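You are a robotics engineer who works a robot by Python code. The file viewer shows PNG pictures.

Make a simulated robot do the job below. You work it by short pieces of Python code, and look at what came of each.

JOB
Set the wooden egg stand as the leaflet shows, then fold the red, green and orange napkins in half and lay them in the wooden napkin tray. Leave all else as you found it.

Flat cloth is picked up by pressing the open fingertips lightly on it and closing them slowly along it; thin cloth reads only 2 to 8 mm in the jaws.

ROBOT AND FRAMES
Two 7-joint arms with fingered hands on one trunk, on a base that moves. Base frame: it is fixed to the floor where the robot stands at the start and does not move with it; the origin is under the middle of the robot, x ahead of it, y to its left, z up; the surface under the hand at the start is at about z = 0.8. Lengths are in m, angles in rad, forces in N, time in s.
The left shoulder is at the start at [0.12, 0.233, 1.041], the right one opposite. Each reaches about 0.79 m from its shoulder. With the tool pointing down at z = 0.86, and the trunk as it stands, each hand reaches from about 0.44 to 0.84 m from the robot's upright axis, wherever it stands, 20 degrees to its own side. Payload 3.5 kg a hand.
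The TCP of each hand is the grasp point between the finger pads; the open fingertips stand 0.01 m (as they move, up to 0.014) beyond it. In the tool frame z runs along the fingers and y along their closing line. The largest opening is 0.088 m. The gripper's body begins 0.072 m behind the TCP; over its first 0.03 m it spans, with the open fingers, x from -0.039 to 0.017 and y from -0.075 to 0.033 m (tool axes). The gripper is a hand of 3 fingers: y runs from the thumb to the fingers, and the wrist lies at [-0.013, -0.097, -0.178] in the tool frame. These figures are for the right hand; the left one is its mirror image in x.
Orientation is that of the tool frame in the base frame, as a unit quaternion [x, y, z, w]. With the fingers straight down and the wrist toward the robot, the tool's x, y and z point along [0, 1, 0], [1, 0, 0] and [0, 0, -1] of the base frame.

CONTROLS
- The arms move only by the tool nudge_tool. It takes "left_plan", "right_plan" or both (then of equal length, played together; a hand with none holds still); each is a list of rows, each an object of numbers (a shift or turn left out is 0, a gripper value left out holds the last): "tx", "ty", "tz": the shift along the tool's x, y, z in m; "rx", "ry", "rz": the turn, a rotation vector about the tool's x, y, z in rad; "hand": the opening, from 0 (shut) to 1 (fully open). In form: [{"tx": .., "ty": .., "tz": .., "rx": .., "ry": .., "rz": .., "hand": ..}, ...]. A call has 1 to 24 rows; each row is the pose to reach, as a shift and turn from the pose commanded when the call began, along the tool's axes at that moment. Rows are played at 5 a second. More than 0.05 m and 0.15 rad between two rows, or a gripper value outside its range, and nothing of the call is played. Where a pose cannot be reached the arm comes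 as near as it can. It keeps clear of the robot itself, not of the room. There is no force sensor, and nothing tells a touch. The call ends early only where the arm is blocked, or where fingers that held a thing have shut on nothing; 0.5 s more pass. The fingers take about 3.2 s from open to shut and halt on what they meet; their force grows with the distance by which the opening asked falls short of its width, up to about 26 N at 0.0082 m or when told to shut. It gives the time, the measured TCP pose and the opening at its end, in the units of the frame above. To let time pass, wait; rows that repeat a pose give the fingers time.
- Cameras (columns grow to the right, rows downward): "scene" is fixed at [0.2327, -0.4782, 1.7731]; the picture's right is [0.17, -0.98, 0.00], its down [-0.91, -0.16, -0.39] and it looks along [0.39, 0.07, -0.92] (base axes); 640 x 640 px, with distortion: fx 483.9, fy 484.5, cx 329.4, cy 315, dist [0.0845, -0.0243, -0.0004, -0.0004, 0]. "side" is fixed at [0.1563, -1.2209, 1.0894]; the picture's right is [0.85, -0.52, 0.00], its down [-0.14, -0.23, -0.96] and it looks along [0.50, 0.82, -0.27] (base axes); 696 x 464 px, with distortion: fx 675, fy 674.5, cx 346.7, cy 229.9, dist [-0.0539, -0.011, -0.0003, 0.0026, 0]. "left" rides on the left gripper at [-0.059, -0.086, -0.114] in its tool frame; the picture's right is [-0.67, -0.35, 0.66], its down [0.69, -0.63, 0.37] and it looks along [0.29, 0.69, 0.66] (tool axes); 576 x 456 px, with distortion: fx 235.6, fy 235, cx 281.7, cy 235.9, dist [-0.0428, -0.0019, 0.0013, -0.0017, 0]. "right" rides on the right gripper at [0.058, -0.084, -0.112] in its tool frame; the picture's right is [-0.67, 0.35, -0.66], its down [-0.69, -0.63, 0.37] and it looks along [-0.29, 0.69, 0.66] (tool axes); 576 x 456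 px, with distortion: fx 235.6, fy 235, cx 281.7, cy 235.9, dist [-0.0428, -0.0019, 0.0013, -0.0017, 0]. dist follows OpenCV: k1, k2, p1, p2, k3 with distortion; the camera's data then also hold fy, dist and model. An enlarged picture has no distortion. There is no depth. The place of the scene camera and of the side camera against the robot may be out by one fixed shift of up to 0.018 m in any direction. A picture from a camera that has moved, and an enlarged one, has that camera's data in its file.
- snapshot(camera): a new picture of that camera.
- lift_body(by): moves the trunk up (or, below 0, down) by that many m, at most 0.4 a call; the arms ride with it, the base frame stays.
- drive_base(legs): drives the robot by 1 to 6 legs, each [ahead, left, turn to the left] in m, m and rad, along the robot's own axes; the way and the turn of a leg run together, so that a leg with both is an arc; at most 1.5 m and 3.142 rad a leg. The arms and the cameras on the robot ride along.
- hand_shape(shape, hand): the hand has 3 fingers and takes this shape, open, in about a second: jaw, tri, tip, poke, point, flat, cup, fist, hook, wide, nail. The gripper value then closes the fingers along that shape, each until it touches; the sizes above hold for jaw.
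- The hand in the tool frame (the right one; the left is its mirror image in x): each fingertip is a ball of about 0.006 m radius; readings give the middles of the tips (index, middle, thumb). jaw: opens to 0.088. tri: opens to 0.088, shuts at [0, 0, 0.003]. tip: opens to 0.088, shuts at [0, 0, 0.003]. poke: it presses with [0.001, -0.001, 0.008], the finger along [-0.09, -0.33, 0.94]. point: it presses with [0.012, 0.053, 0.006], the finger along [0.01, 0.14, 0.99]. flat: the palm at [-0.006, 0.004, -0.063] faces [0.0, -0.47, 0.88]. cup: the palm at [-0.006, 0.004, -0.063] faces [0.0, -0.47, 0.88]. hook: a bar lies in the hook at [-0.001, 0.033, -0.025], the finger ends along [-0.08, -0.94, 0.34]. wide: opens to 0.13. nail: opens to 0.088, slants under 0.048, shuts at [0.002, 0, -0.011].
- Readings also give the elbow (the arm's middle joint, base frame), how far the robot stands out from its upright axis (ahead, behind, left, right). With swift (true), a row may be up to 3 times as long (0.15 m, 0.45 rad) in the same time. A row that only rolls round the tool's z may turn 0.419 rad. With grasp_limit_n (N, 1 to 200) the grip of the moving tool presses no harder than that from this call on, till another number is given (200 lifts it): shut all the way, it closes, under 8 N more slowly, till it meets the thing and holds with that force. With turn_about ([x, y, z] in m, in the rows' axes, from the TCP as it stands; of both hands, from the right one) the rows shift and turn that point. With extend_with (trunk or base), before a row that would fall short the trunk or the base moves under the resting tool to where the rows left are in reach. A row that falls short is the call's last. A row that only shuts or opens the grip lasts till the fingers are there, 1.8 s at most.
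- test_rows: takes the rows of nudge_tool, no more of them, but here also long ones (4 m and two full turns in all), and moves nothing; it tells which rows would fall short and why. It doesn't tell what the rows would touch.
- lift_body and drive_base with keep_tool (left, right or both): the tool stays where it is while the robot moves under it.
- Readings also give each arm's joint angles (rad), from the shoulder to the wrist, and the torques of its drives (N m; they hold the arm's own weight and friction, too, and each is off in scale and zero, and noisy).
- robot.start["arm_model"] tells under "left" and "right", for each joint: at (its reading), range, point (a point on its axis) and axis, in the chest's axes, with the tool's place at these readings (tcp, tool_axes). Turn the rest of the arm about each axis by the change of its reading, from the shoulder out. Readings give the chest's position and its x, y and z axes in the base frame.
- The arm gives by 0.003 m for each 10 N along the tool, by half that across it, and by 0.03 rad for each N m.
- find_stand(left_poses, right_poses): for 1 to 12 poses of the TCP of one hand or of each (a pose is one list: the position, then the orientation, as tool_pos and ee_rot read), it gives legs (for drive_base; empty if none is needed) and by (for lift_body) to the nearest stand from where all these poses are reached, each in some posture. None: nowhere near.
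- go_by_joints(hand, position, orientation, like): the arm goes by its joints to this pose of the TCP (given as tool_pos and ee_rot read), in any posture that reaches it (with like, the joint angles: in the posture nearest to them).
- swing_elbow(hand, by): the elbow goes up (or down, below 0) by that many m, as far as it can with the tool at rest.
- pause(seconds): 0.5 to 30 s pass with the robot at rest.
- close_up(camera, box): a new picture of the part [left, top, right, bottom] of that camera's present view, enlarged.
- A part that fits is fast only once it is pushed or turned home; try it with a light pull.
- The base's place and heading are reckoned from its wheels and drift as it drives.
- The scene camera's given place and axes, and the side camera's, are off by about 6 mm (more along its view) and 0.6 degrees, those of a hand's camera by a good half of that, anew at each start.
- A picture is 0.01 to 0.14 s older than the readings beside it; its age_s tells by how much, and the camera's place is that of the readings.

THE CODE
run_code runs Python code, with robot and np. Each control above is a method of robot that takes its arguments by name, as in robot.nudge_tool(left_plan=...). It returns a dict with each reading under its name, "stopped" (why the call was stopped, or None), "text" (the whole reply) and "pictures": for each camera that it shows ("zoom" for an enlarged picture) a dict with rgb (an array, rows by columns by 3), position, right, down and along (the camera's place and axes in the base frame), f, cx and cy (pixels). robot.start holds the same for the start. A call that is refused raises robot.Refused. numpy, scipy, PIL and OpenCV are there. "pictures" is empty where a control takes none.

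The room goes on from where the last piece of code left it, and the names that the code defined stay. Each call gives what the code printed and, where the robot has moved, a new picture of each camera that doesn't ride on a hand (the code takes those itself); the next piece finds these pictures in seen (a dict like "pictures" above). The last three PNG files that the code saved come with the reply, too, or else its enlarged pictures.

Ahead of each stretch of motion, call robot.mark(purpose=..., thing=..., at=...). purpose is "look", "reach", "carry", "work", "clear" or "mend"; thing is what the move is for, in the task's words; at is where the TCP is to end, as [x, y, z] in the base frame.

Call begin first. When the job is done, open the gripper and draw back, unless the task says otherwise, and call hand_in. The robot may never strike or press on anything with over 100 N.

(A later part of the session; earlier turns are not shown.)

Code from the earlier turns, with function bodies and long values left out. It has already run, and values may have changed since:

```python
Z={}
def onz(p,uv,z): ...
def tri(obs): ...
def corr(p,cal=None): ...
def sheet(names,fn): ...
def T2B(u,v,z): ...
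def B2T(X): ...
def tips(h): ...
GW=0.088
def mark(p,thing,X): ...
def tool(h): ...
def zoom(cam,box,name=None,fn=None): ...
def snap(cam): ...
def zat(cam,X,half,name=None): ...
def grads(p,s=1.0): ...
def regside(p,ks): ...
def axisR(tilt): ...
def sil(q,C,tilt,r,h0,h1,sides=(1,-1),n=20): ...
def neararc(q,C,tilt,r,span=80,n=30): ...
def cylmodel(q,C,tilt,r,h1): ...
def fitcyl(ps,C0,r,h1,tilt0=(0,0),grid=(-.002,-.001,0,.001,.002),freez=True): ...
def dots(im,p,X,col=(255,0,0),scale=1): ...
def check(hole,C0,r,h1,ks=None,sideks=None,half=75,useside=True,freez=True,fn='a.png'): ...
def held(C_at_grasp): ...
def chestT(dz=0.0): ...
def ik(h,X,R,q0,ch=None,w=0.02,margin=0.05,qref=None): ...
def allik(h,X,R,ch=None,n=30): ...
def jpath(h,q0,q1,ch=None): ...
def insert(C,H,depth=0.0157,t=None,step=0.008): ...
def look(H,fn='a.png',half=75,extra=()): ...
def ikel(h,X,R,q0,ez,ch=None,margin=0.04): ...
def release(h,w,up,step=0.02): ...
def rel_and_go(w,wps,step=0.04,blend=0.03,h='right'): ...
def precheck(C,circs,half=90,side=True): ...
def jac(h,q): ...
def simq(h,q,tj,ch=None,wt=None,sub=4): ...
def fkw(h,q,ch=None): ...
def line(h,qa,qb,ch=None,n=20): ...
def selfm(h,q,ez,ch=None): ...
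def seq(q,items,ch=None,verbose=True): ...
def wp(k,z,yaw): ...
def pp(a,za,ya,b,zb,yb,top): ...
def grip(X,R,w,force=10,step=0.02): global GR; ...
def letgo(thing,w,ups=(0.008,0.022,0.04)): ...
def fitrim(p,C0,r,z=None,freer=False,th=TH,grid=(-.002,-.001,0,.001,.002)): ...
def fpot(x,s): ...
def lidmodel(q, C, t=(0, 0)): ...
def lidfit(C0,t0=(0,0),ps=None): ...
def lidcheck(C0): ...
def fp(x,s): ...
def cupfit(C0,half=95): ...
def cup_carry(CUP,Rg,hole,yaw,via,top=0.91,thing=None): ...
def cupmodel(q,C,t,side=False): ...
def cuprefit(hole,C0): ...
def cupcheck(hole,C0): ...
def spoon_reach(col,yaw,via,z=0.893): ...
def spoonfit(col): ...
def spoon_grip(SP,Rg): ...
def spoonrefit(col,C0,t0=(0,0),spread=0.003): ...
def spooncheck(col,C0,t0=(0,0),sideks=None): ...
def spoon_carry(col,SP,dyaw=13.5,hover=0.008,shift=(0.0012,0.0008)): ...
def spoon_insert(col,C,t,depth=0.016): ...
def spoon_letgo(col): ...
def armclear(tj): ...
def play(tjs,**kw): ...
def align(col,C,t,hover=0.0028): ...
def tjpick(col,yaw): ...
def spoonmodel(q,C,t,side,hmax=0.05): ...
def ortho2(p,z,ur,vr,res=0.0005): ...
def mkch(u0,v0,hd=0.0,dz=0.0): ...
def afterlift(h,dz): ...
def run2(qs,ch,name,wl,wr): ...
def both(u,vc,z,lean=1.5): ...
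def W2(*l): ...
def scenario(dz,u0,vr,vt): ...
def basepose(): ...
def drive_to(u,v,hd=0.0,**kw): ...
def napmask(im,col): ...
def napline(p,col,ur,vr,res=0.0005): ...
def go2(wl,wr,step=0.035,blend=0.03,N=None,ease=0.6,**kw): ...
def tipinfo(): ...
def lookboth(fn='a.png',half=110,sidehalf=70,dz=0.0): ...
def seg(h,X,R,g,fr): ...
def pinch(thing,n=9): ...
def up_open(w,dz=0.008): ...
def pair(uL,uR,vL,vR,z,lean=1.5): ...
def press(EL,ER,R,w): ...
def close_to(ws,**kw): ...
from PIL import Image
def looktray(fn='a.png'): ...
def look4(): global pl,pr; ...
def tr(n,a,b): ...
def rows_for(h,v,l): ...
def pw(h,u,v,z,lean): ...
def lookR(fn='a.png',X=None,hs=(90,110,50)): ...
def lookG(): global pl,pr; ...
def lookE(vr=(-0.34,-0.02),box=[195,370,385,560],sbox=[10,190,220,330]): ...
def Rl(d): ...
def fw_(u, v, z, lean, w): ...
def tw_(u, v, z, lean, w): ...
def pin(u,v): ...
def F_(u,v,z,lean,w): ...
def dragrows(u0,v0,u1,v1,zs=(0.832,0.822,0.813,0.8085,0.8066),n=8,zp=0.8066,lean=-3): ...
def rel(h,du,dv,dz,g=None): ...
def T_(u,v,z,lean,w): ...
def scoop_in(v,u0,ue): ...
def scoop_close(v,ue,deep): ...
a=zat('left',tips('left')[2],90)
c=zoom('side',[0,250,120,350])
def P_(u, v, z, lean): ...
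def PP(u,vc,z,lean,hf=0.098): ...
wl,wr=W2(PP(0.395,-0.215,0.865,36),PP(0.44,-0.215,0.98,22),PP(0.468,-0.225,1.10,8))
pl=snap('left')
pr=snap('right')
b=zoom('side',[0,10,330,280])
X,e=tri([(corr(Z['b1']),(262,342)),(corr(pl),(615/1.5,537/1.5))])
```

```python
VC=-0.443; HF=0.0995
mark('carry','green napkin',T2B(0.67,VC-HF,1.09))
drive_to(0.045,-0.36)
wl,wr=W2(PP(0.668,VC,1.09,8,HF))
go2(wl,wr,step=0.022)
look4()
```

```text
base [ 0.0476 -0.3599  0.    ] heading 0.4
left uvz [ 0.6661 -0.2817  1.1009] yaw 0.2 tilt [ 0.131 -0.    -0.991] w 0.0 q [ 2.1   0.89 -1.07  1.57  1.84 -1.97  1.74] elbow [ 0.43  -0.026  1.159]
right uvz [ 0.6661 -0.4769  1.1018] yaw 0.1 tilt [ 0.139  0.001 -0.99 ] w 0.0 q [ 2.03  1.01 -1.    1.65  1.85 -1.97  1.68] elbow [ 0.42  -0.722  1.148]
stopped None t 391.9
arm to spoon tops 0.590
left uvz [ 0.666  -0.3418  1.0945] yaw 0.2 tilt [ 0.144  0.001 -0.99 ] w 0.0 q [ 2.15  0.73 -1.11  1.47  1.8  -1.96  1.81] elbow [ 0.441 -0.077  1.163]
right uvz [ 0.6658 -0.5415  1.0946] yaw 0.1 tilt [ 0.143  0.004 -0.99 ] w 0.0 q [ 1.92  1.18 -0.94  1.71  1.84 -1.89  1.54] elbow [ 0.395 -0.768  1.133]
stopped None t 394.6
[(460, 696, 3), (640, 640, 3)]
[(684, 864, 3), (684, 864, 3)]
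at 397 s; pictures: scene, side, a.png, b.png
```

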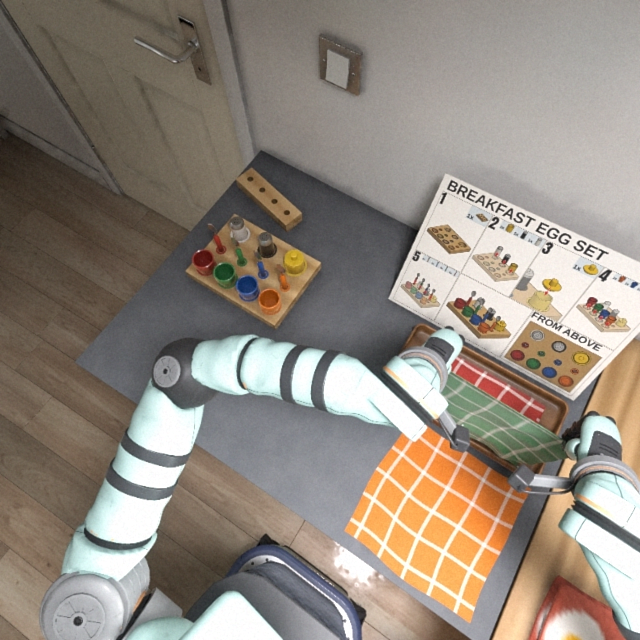

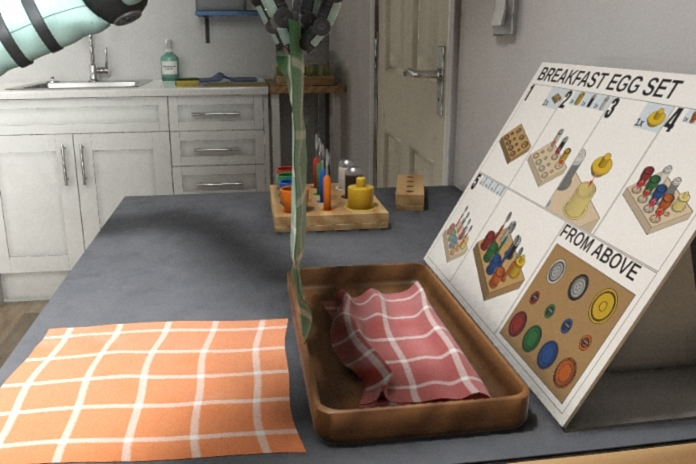

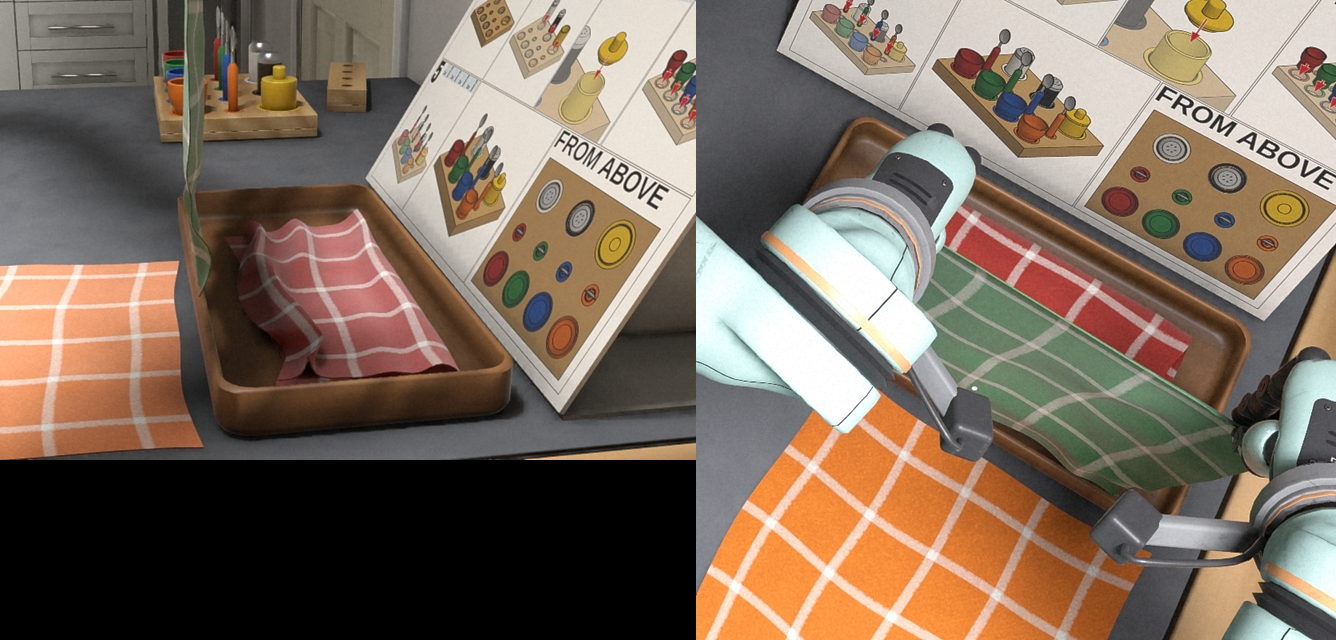

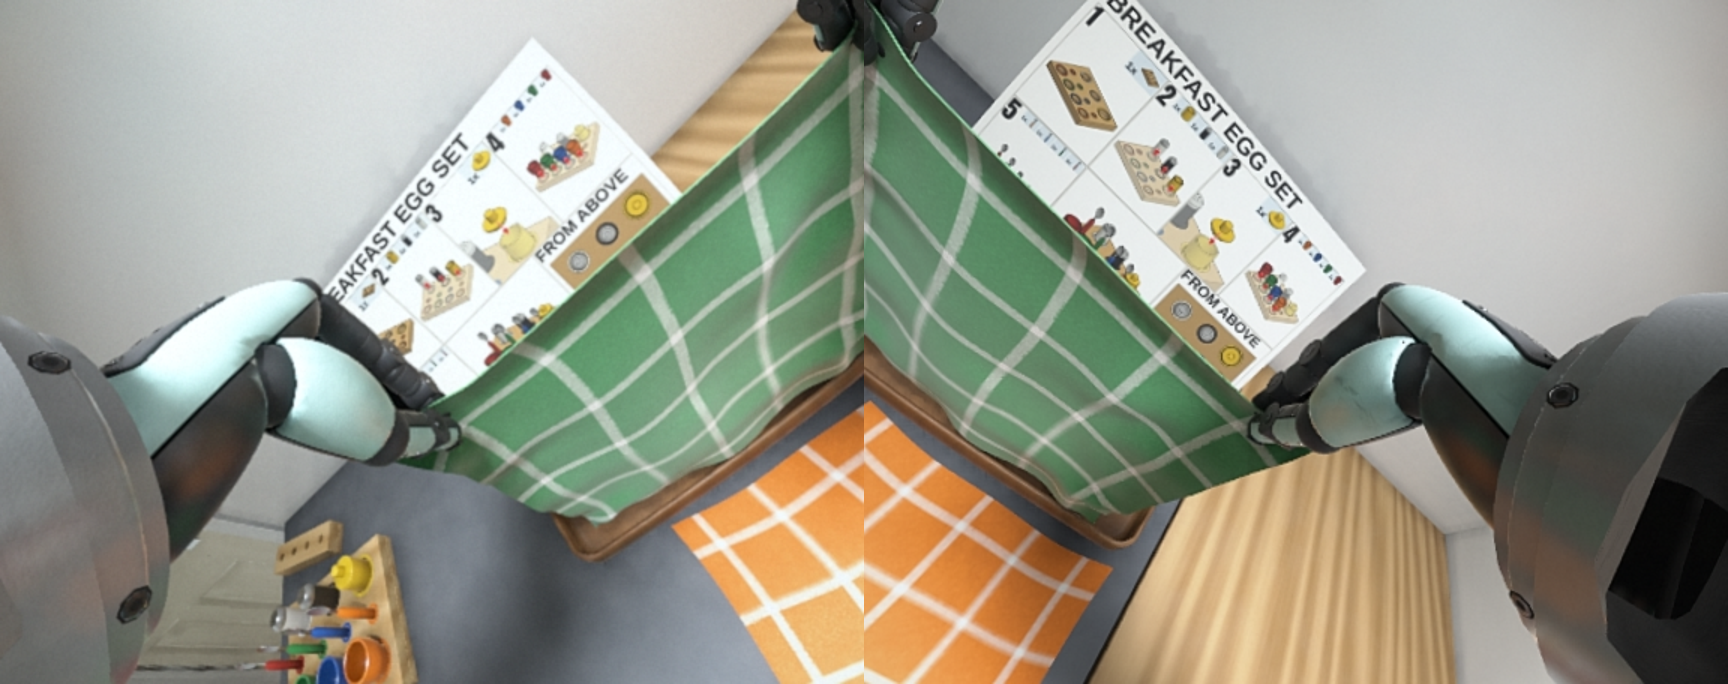

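```python
print('L orange far-left',B2T(onz(corr(pl),(672/1.5,526/1.5),0.803)).round(4))
print('R orange far-right',B2T(onz(corr(pr),((1111-864)/1.5,568/1.5),0.803)).round(4))
print('R orange far-left',B2T(onz(corr(pr),((868-864)/1.5,401/1.5),0.803)).round(4))
print('scene: (0.6515,-0.3667) (0.652,-0.612)')
tr('b2',(668,487),(913,378)); tr('b3',(729,456),(968,437)); tr('b4',(783,407),(1023,471))
```

```text
L orange far-left [[ 0.6583 -0.3583  0.803 ]]
R orange far-right [[ 0.6566 -0.6047  0.803 ]]
R orange far-left [[ 0.6558 -0.3584  0.803 ]]
scene: (0.6515,-0.3667) (0.652,-0.612)
b2 [ 0.6673 -0.3814  0.8663] [[-0.7, -0.9], [-1.1, 0.7]]
b3 [ 0.6716 -0.4323  0.825 ] [[-0.1, -0.1], [-0.1, 0.1]]
b4 [ 0.6703 -0.4835  0.8441] [[0.8, 0.7], [0.8, -0.7]]
at 397 s; pictures: none, as the robot has not moved
```

```python
wl,wr=W2(PP(0.682,VC,1.074,8,HF),PP(0.689,VC,1.046,8,HF),PP(0.712,VC,1.020,8,HF),PP(0.826,VC,0.920,11,HF))
mark('work','green napkin',wr[-1][0])
go2(wl,wr,step=0.017,blend=0.012)
look4()
c=Z['tc']; sheet([ortho2(c,0.81,(0.64,0.86),(-0.64,-0.25),0.0005),zoom('side',[290,220,560,440])['rgb']],'a.png')
```

```text
arm to spoon tops 0.534
left uvz [ 0.8261 -0.3446  0.9228] yaw -0.3 tilt [ 0.189 -0.003 -0.982] w 0.0 q [ 1.87  0.39 -1.15  0.78  1.23 -1.28  1.25] elbow [ 0.467 -0.153  1.055]
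right uvz [ 0.8258 -0.5432  0.9229] yaw -0.0 tilt [ 0.184 -0.002 -0.983] w 0.0 q [ 1.65  0.82 -0.97  1.13  1.26 -1.31  1.09] elbow [ 0.45  -0.701  1.033]
stopped None t 403.1
[(460, 696, 3), (640, 640, 3)]
[(684, 864, 3), (684, 864, 3)]
[(440, 780, 3), (460, 696, 3)]
at 407 s; pictures: scene, side, b.png, a.png
```

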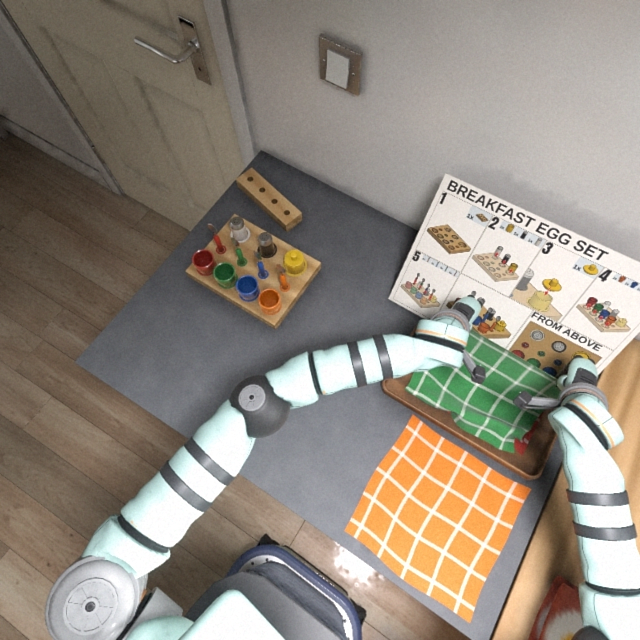

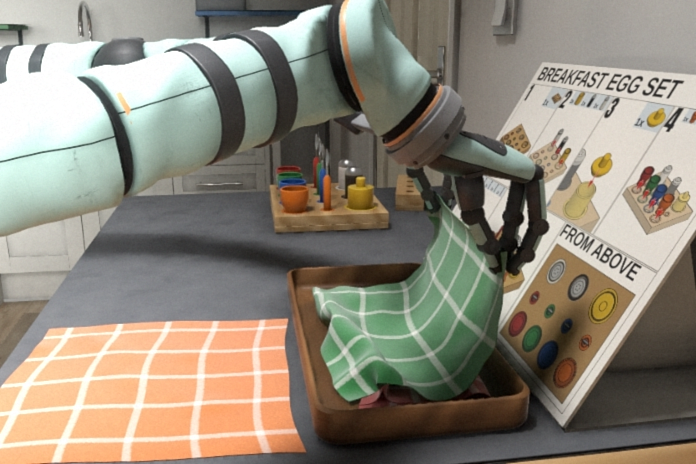

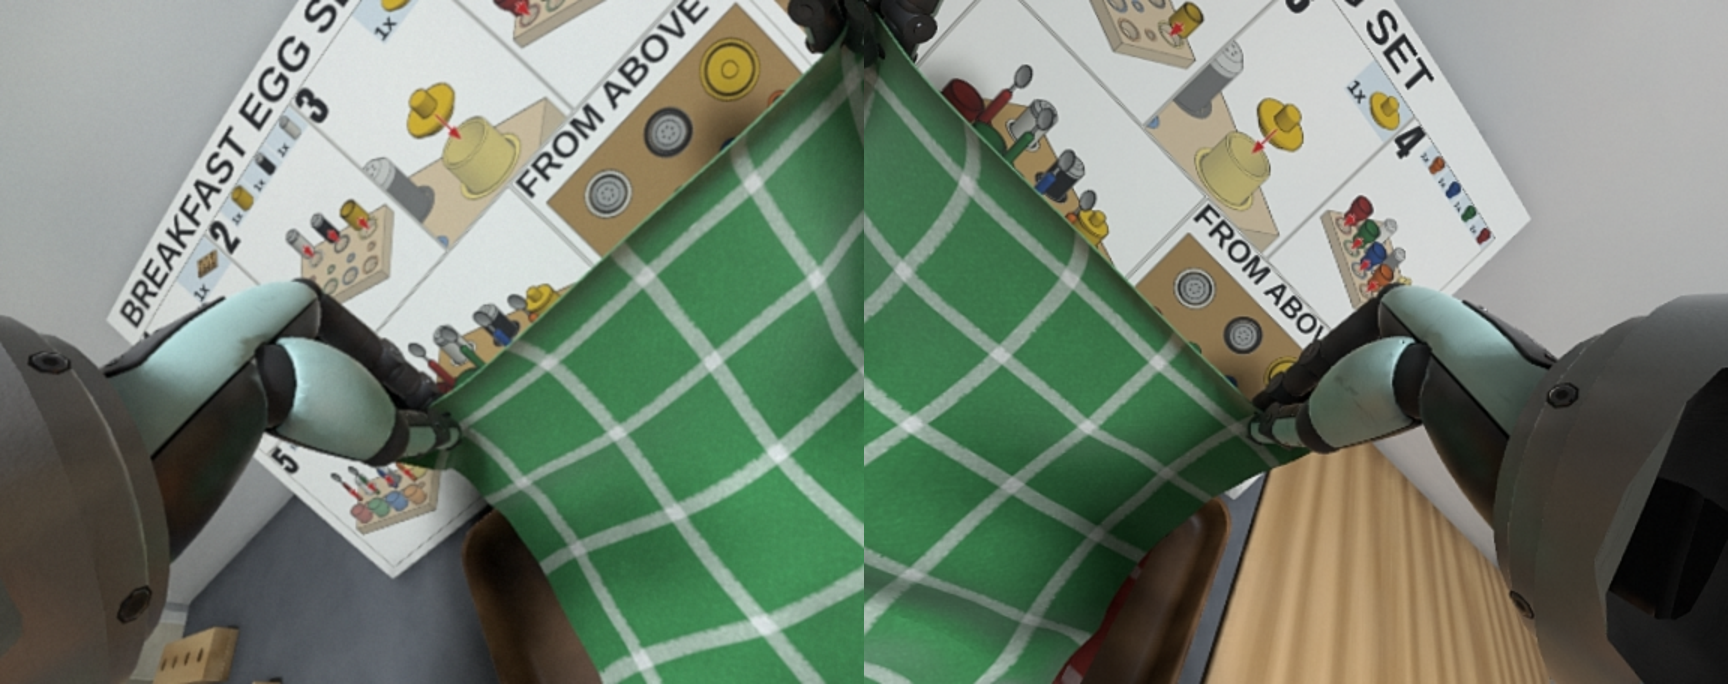

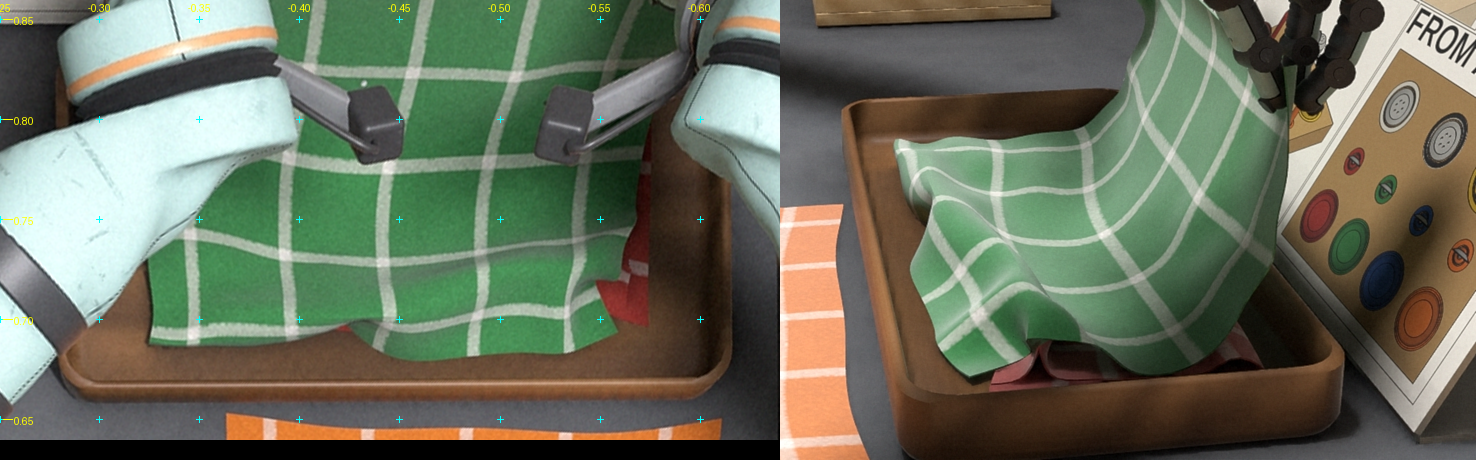

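```python
wl,wr=W2(PP(0.77,VC,0.985,10,HF),PP(0.715,VC,1.045,8,HF),PP(0.690,VC,1.066,8,HF))
mark('mend','green napkin',wr[-1][0])
go2(wl,wr,step=0.024,blend=0.02)
look4()
c=Z['tc']; sheet([ortho2(c,0.81,(0.64,0.86),(-0.64,-0.25),0.0005),zoom('side',[260,240,420,400])['rgb']],'a.png')
```

```text
arm to spoon tops 0.537
left uvz [ 0.6884 -0.3438  1.0693] yaw 0.1 tilt [ 0.142  0.005 -0.99 ] w 0.0 q [ 2.08  0.68 -1.09  1.41  1.7  -1.92  1.75] elbow [ 0.451 -0.084  1.141]
right uvz [ 0.6877 -0.5426  1.0693] yaw -0.1 tilt [ 0.141  0.    -0.99 ] w 0.0 q [ 1.84  1.13 -0.91  1.66  1.75 -1.85  1.5 ] elbow [ 0.406 -0.764  1.113]
stopped None t 410.7
[(460, 696, 3), (640, 640, 3)]
[(684, 864, 3), (684, 864, 3)]
[(440, 780, 3), (460, 696, 3)]
at 414 s; pictures: scene, side, b.png, a.png
```

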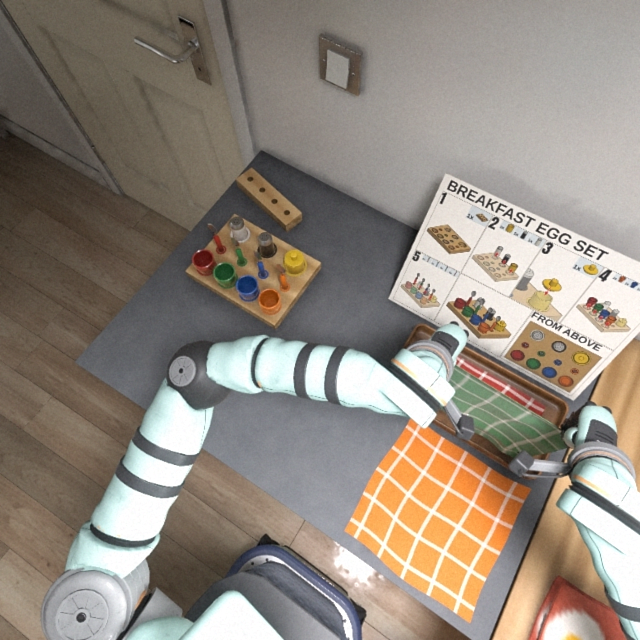

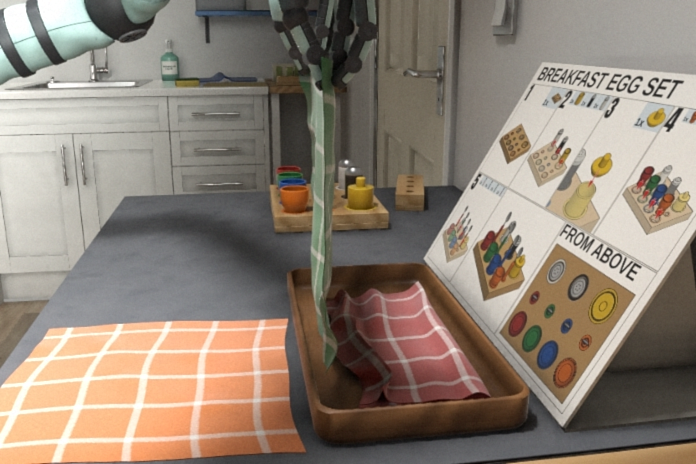

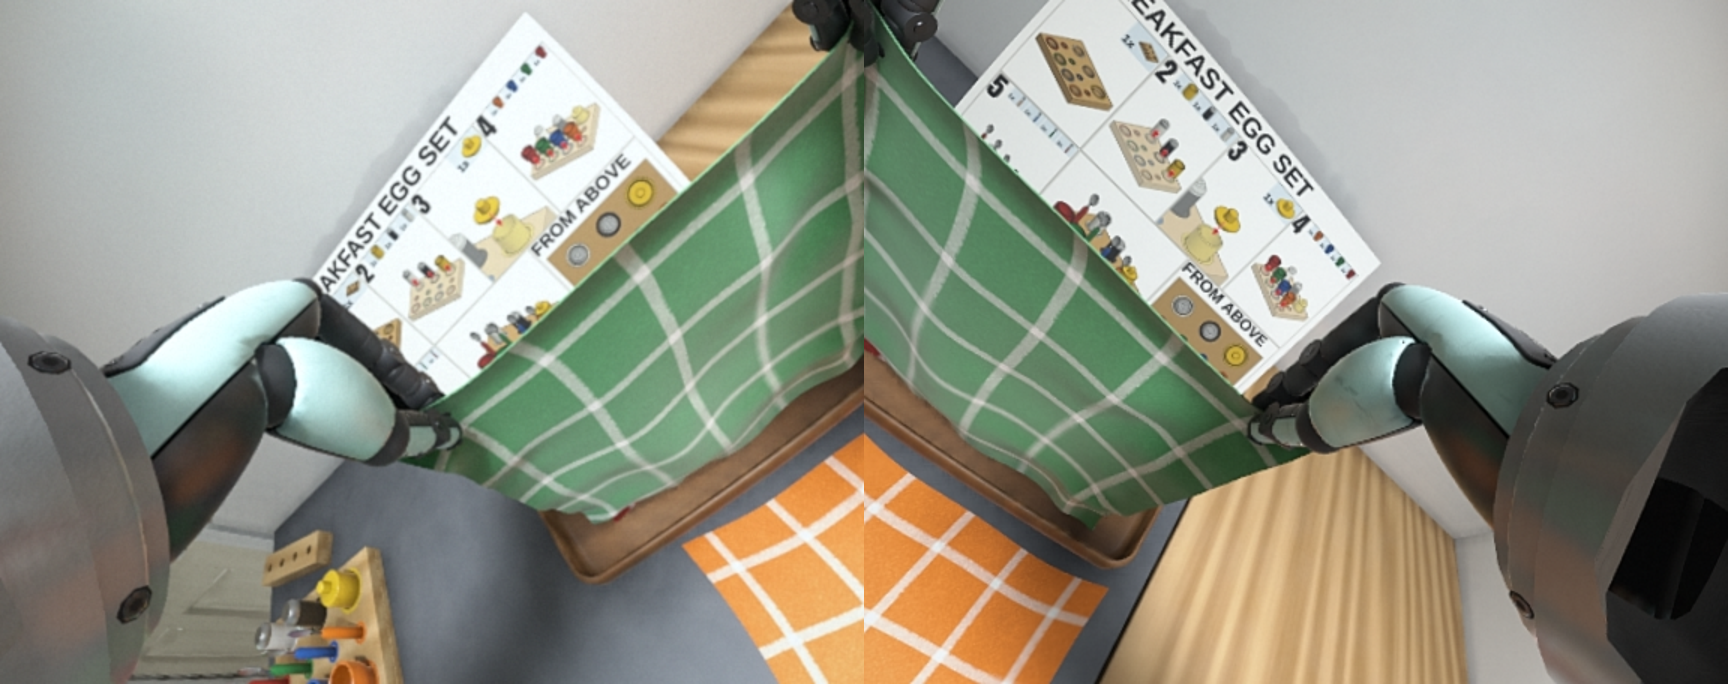

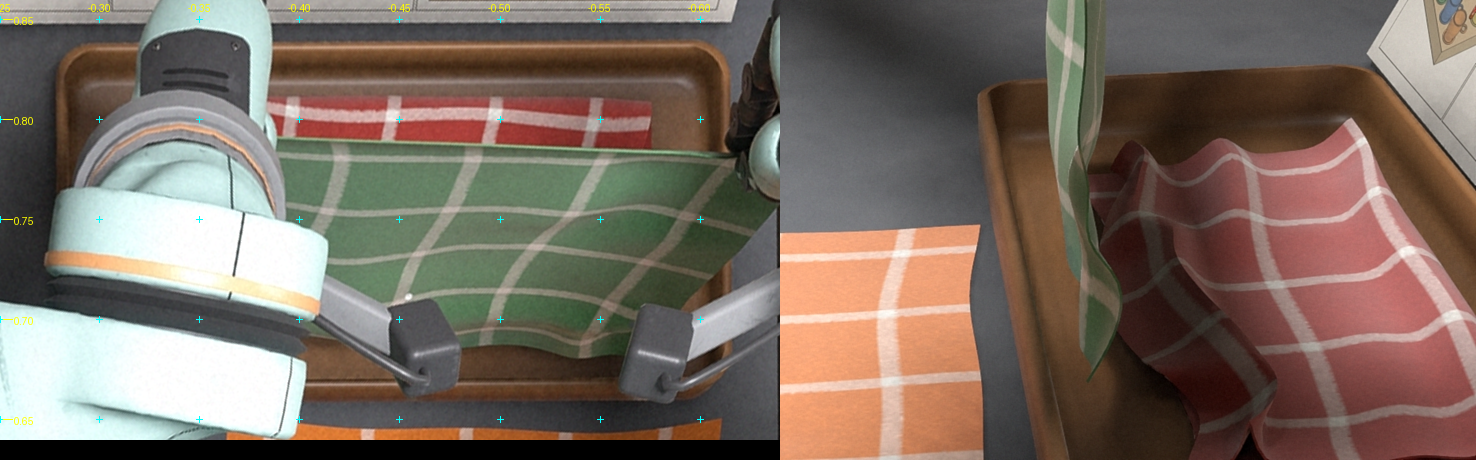

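```python
wl,wr=W2(PP(0.680,VC,1.062,8,HF),PP(0.688,VC,1.047,8,HF),PP(0.720,VC,1.037,8,HF),PP(0.752,VC,1.005,9,HF))
mark('work','green napkin',PP(0.826,VC,0.922,11,HF)[1][0])
go2(wl,wr,step=0.010,blend=0.008)
look4()
c=Z['tc']; sheet([ortho2(c,0.81,(0.64,0.86),(-0.64,-0.25),0.0005),zoom('side',[270,240,480,420])['rgb']],'a.png')
```

```text
arm to spoon tops 0.572
left uvz [ 0.7516 -0.3438  1.0087] yaw -0.0 tilt [ 0.148 -0.004 -0.989] w 0.0 q [ 1.96  0.58 -1.1   1.2   1.47 -1.69  1.54] elbow [ 0.464 -0.103  1.099]
right uvz [ 0.7523 -0.5422  1.0085] yaw -0.1 tilt [ 0.158 -0.004 -0.987] w 0.0 q [ 1.73  1.   -0.91  1.47  1.51 -1.65  1.32] elbow [ 0.429 -0.741  1.074]
stopped None t 418.8
[(460, 696, 3), (640, 640, 3)]
[(684, 864, 3), (684, 864, 3)]
[(440, 780, 3), (460, 696, 3)]
at 423 s; pictures: scene, side, b.png, a.png
```

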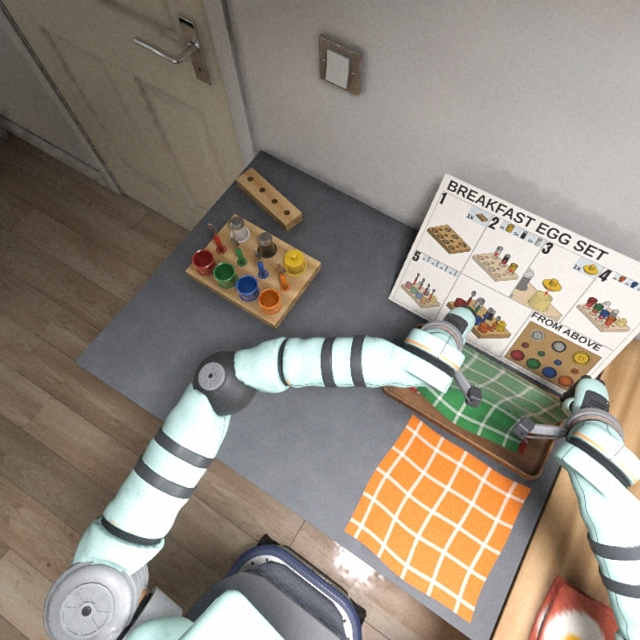

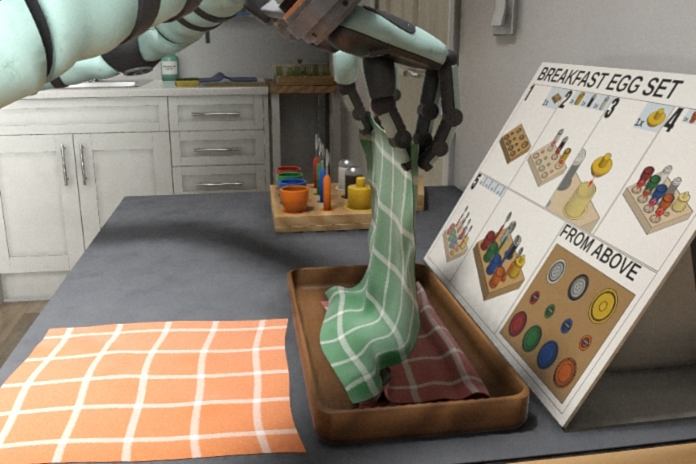

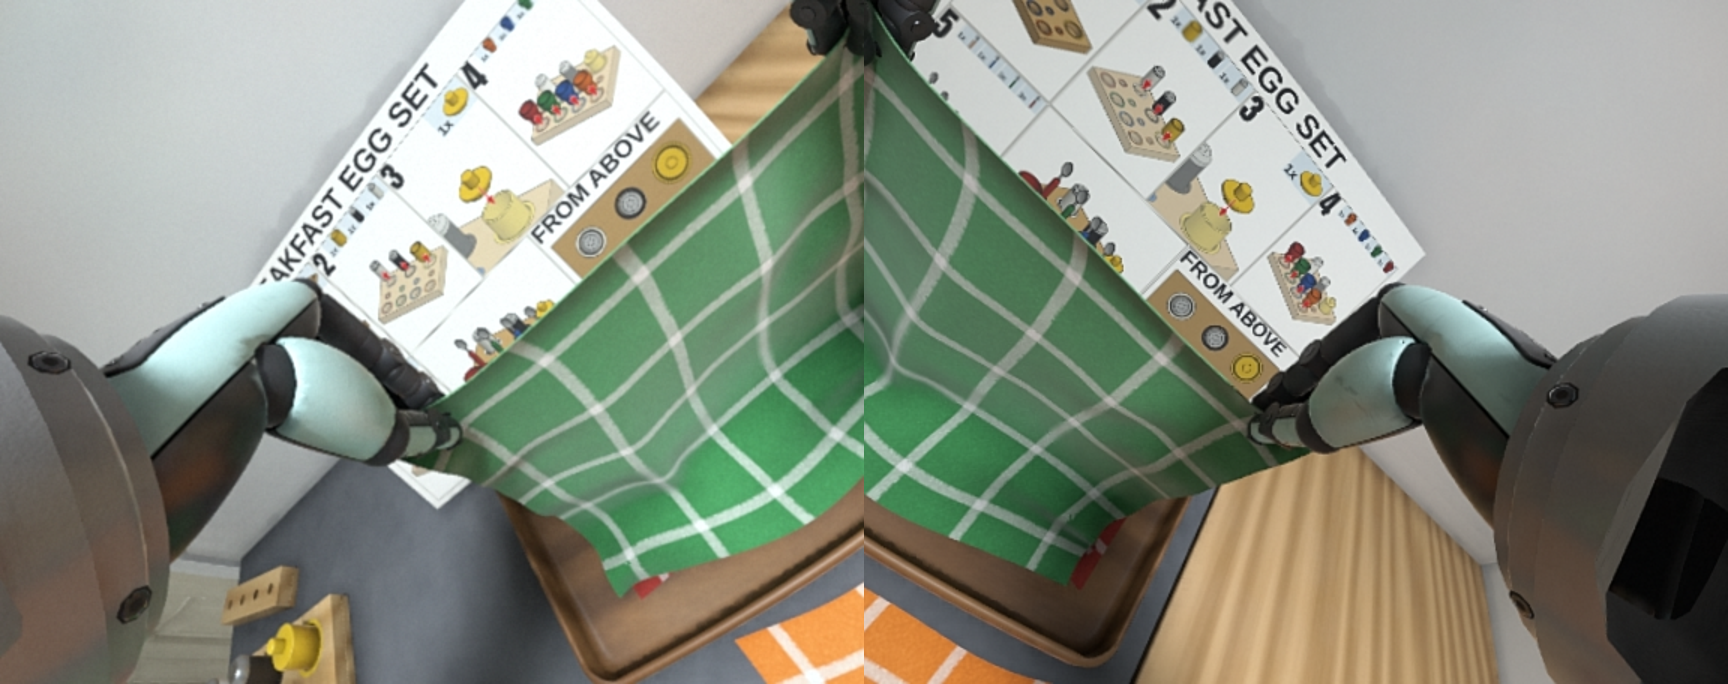

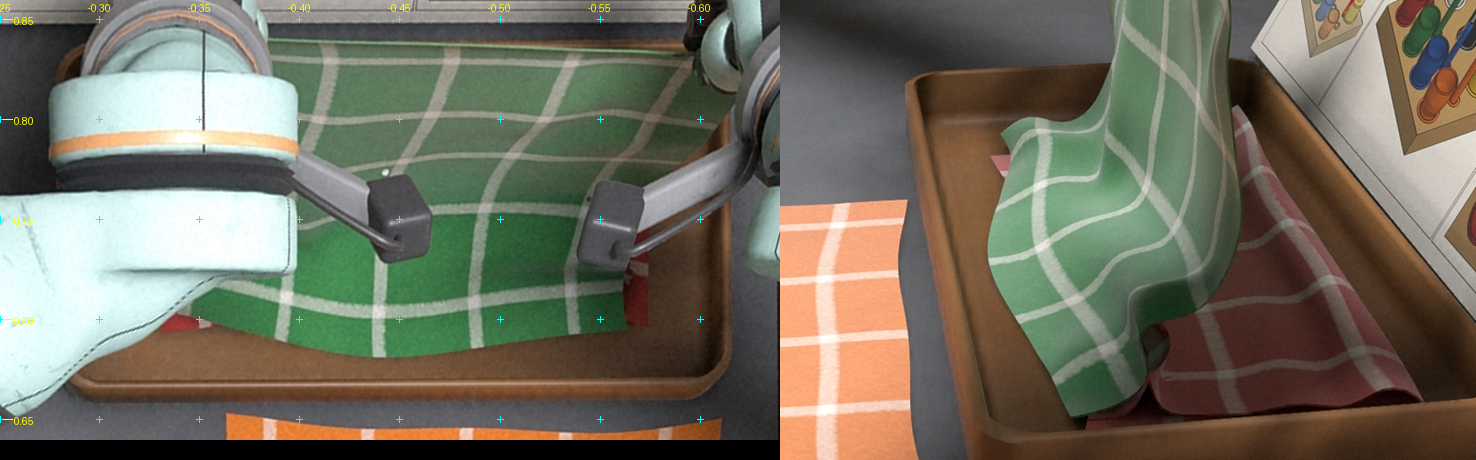

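```python
wl,wr=W2(PP(0.795,VC,0.963,11,HF),PP(0.834,VC,0.924,13,HF),PP(0.818,VC,0.905,14,HF),PP(0.775,VC,0.884,18,HF),PP(0.738,VC,0.856,23,HF))
go2(wl,wr,step=0.016,blend=0.008)
look4()
c=Z['tc']; sheet([ortho2(c,0.815,(0.64,0.86),(-0.64,-0.25),0.0005),zoom('side',[300,260,540,440])['rgb']],'a.png')
```

```text
arm to spoon tops 0.531
left uvz [ 0.7374 -0.3431  0.8592] yaw -0.1 tilt [ 0.398  0.003 -0.917] w 0.0 q [ 1.64  0.61 -1.25  1.55  0.85 -1.54  1.9 ] elbow [ 0.461 -0.066  1.001]
right uvz [ 0.7363 -0.5419  0.8593] yaw -0.1 tilt [ 0.39   0.004 -0.921] w 0.0 q [ 1.31  1.03 -0.96  1.8   0.81 -1.32  1.58] elbow [ 0.396 -0.78   0.978]
stopped None t 431.7
[(460, 696, 3), (640, 640, 3)]
[(684, 864, 3), (684, 864, 3)]
[(440, 780, 3), (460, 696, 3)]
at 435 s; pictures: scene, side, b.png, a.png
```

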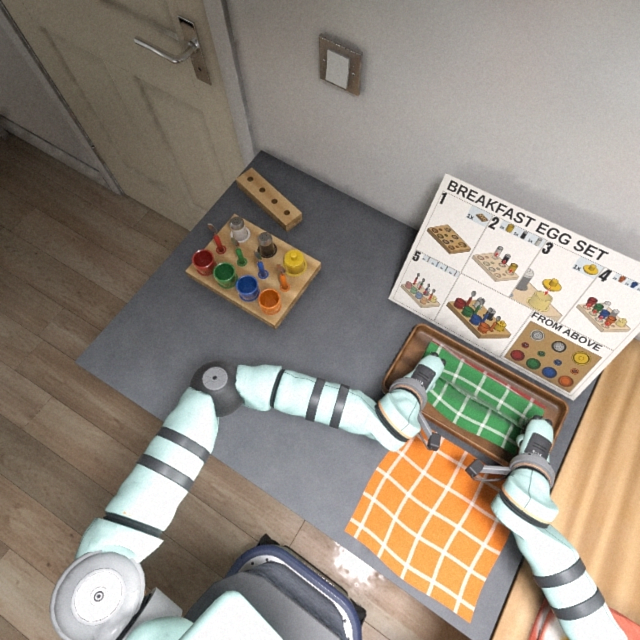

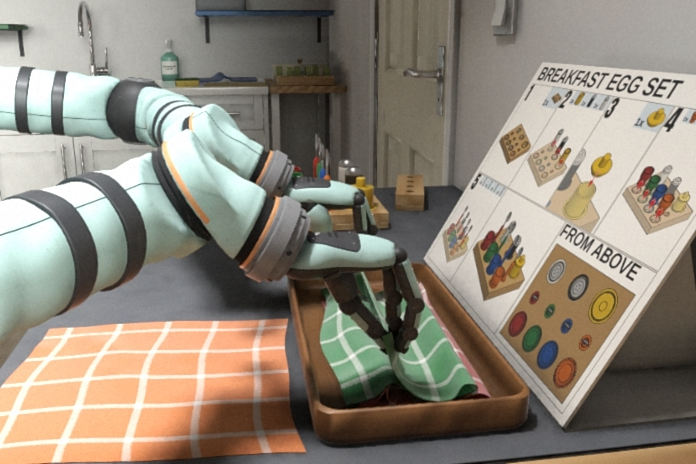

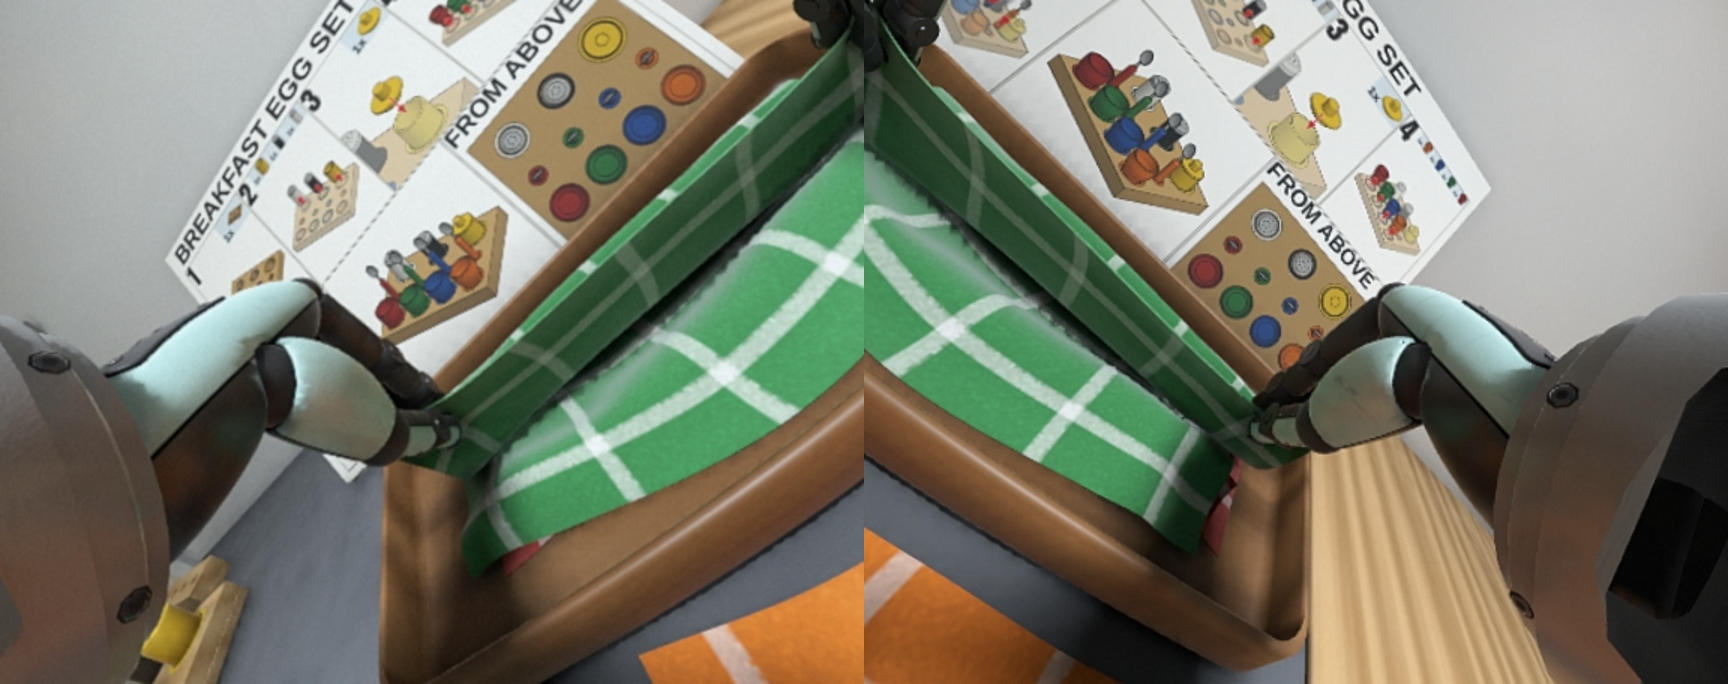

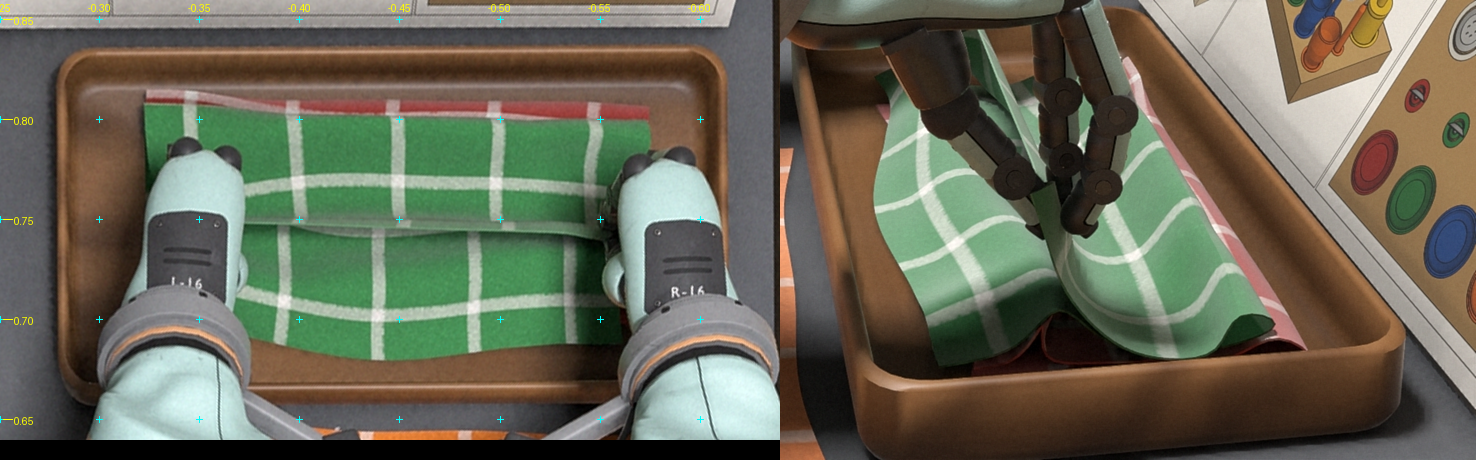

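```python
wl=[P_(0.722,VC+HF,0.847,26),P_(0.714,VC+HF,0.839,28)]; wr=[P_(0.718,VC-HF,0.847,26),P_(0.708,VC-HF,0.839,28)]
go2(wl,wr,step=0.010,blend=0.008)
mark('clear','green napkin',T2B(0.69,VC-HF,0.88))
play({h:[tool(h)+(0.024/GW,)]*2 for h in('left','right')}); tipinfo()
look4()
c=Z['tc']; sheet([ortho2(c,0.815,(0.64,0.86),(-0.64,-0.25),0.0005),zoom('side',[280,260,520,440])['rgb']],'a.png')
```

```text
arm to spoon tops 0.541
left uvz [ 0.7118 -0.3431  0.8424] yaw -0.0 tilt [ 0.47  -0.003 -0.883] w 0.0 q [ 1.58  0.63 -1.3   1.69  0.73 -1.63  2.05] elbow [ 0.456 -0.055  0.985]
right uvz [ 0.7067 -0.5423  0.8423] yaw 0.3 tilt [ 0.467  0.001 -0.884] w 0.0 q [ 1.2   1.07 -0.96  1.95  0.63 -1.35  1.72] elbow [ 0.378 -0.796  0.961]
stopped None t 441.6
arm to spoon tops 0.550
left uvz [ 0.712  -0.3429  0.8423] yaw -0.0 tilt [ 0.47  -0.003 -0.883] w 0.0249 q [ 1.58  0.63 -1.3   1.69  0.73 -1.63  2.05] elbow [ 0.456 -0.055  0.985]
right uvz [ 0.7063 -0.5428  0.8421] yaw 0.3 tilt [ 0.467  0.001 -0.884] w 0.0247 q [ 1.2   1.07 -0.96  1.95  0.63 -1.35  1.72] elbow [ 0.377 -0.797  0.961]
stopped None t 443.5
left [[0.7289, -0.3474, 0.848], [0.7292, -0.3338, 0.8481], [0.6964, -0.3428, 0.831]] 0.0249
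right [[0.7234, -0.5373, 0.848], [0.7233, -0.5525, 0.848], [0.6909, -0.5432, 0.8318]] 0.0247
[(460, 696, 3), (640, 640, 3)]
[(684, 864, 3), (684, 864, 3)]
[(440, 780, 3), (460, 696, 3)]
at 443 s; pictures: scene, side, b.png, a.png
```

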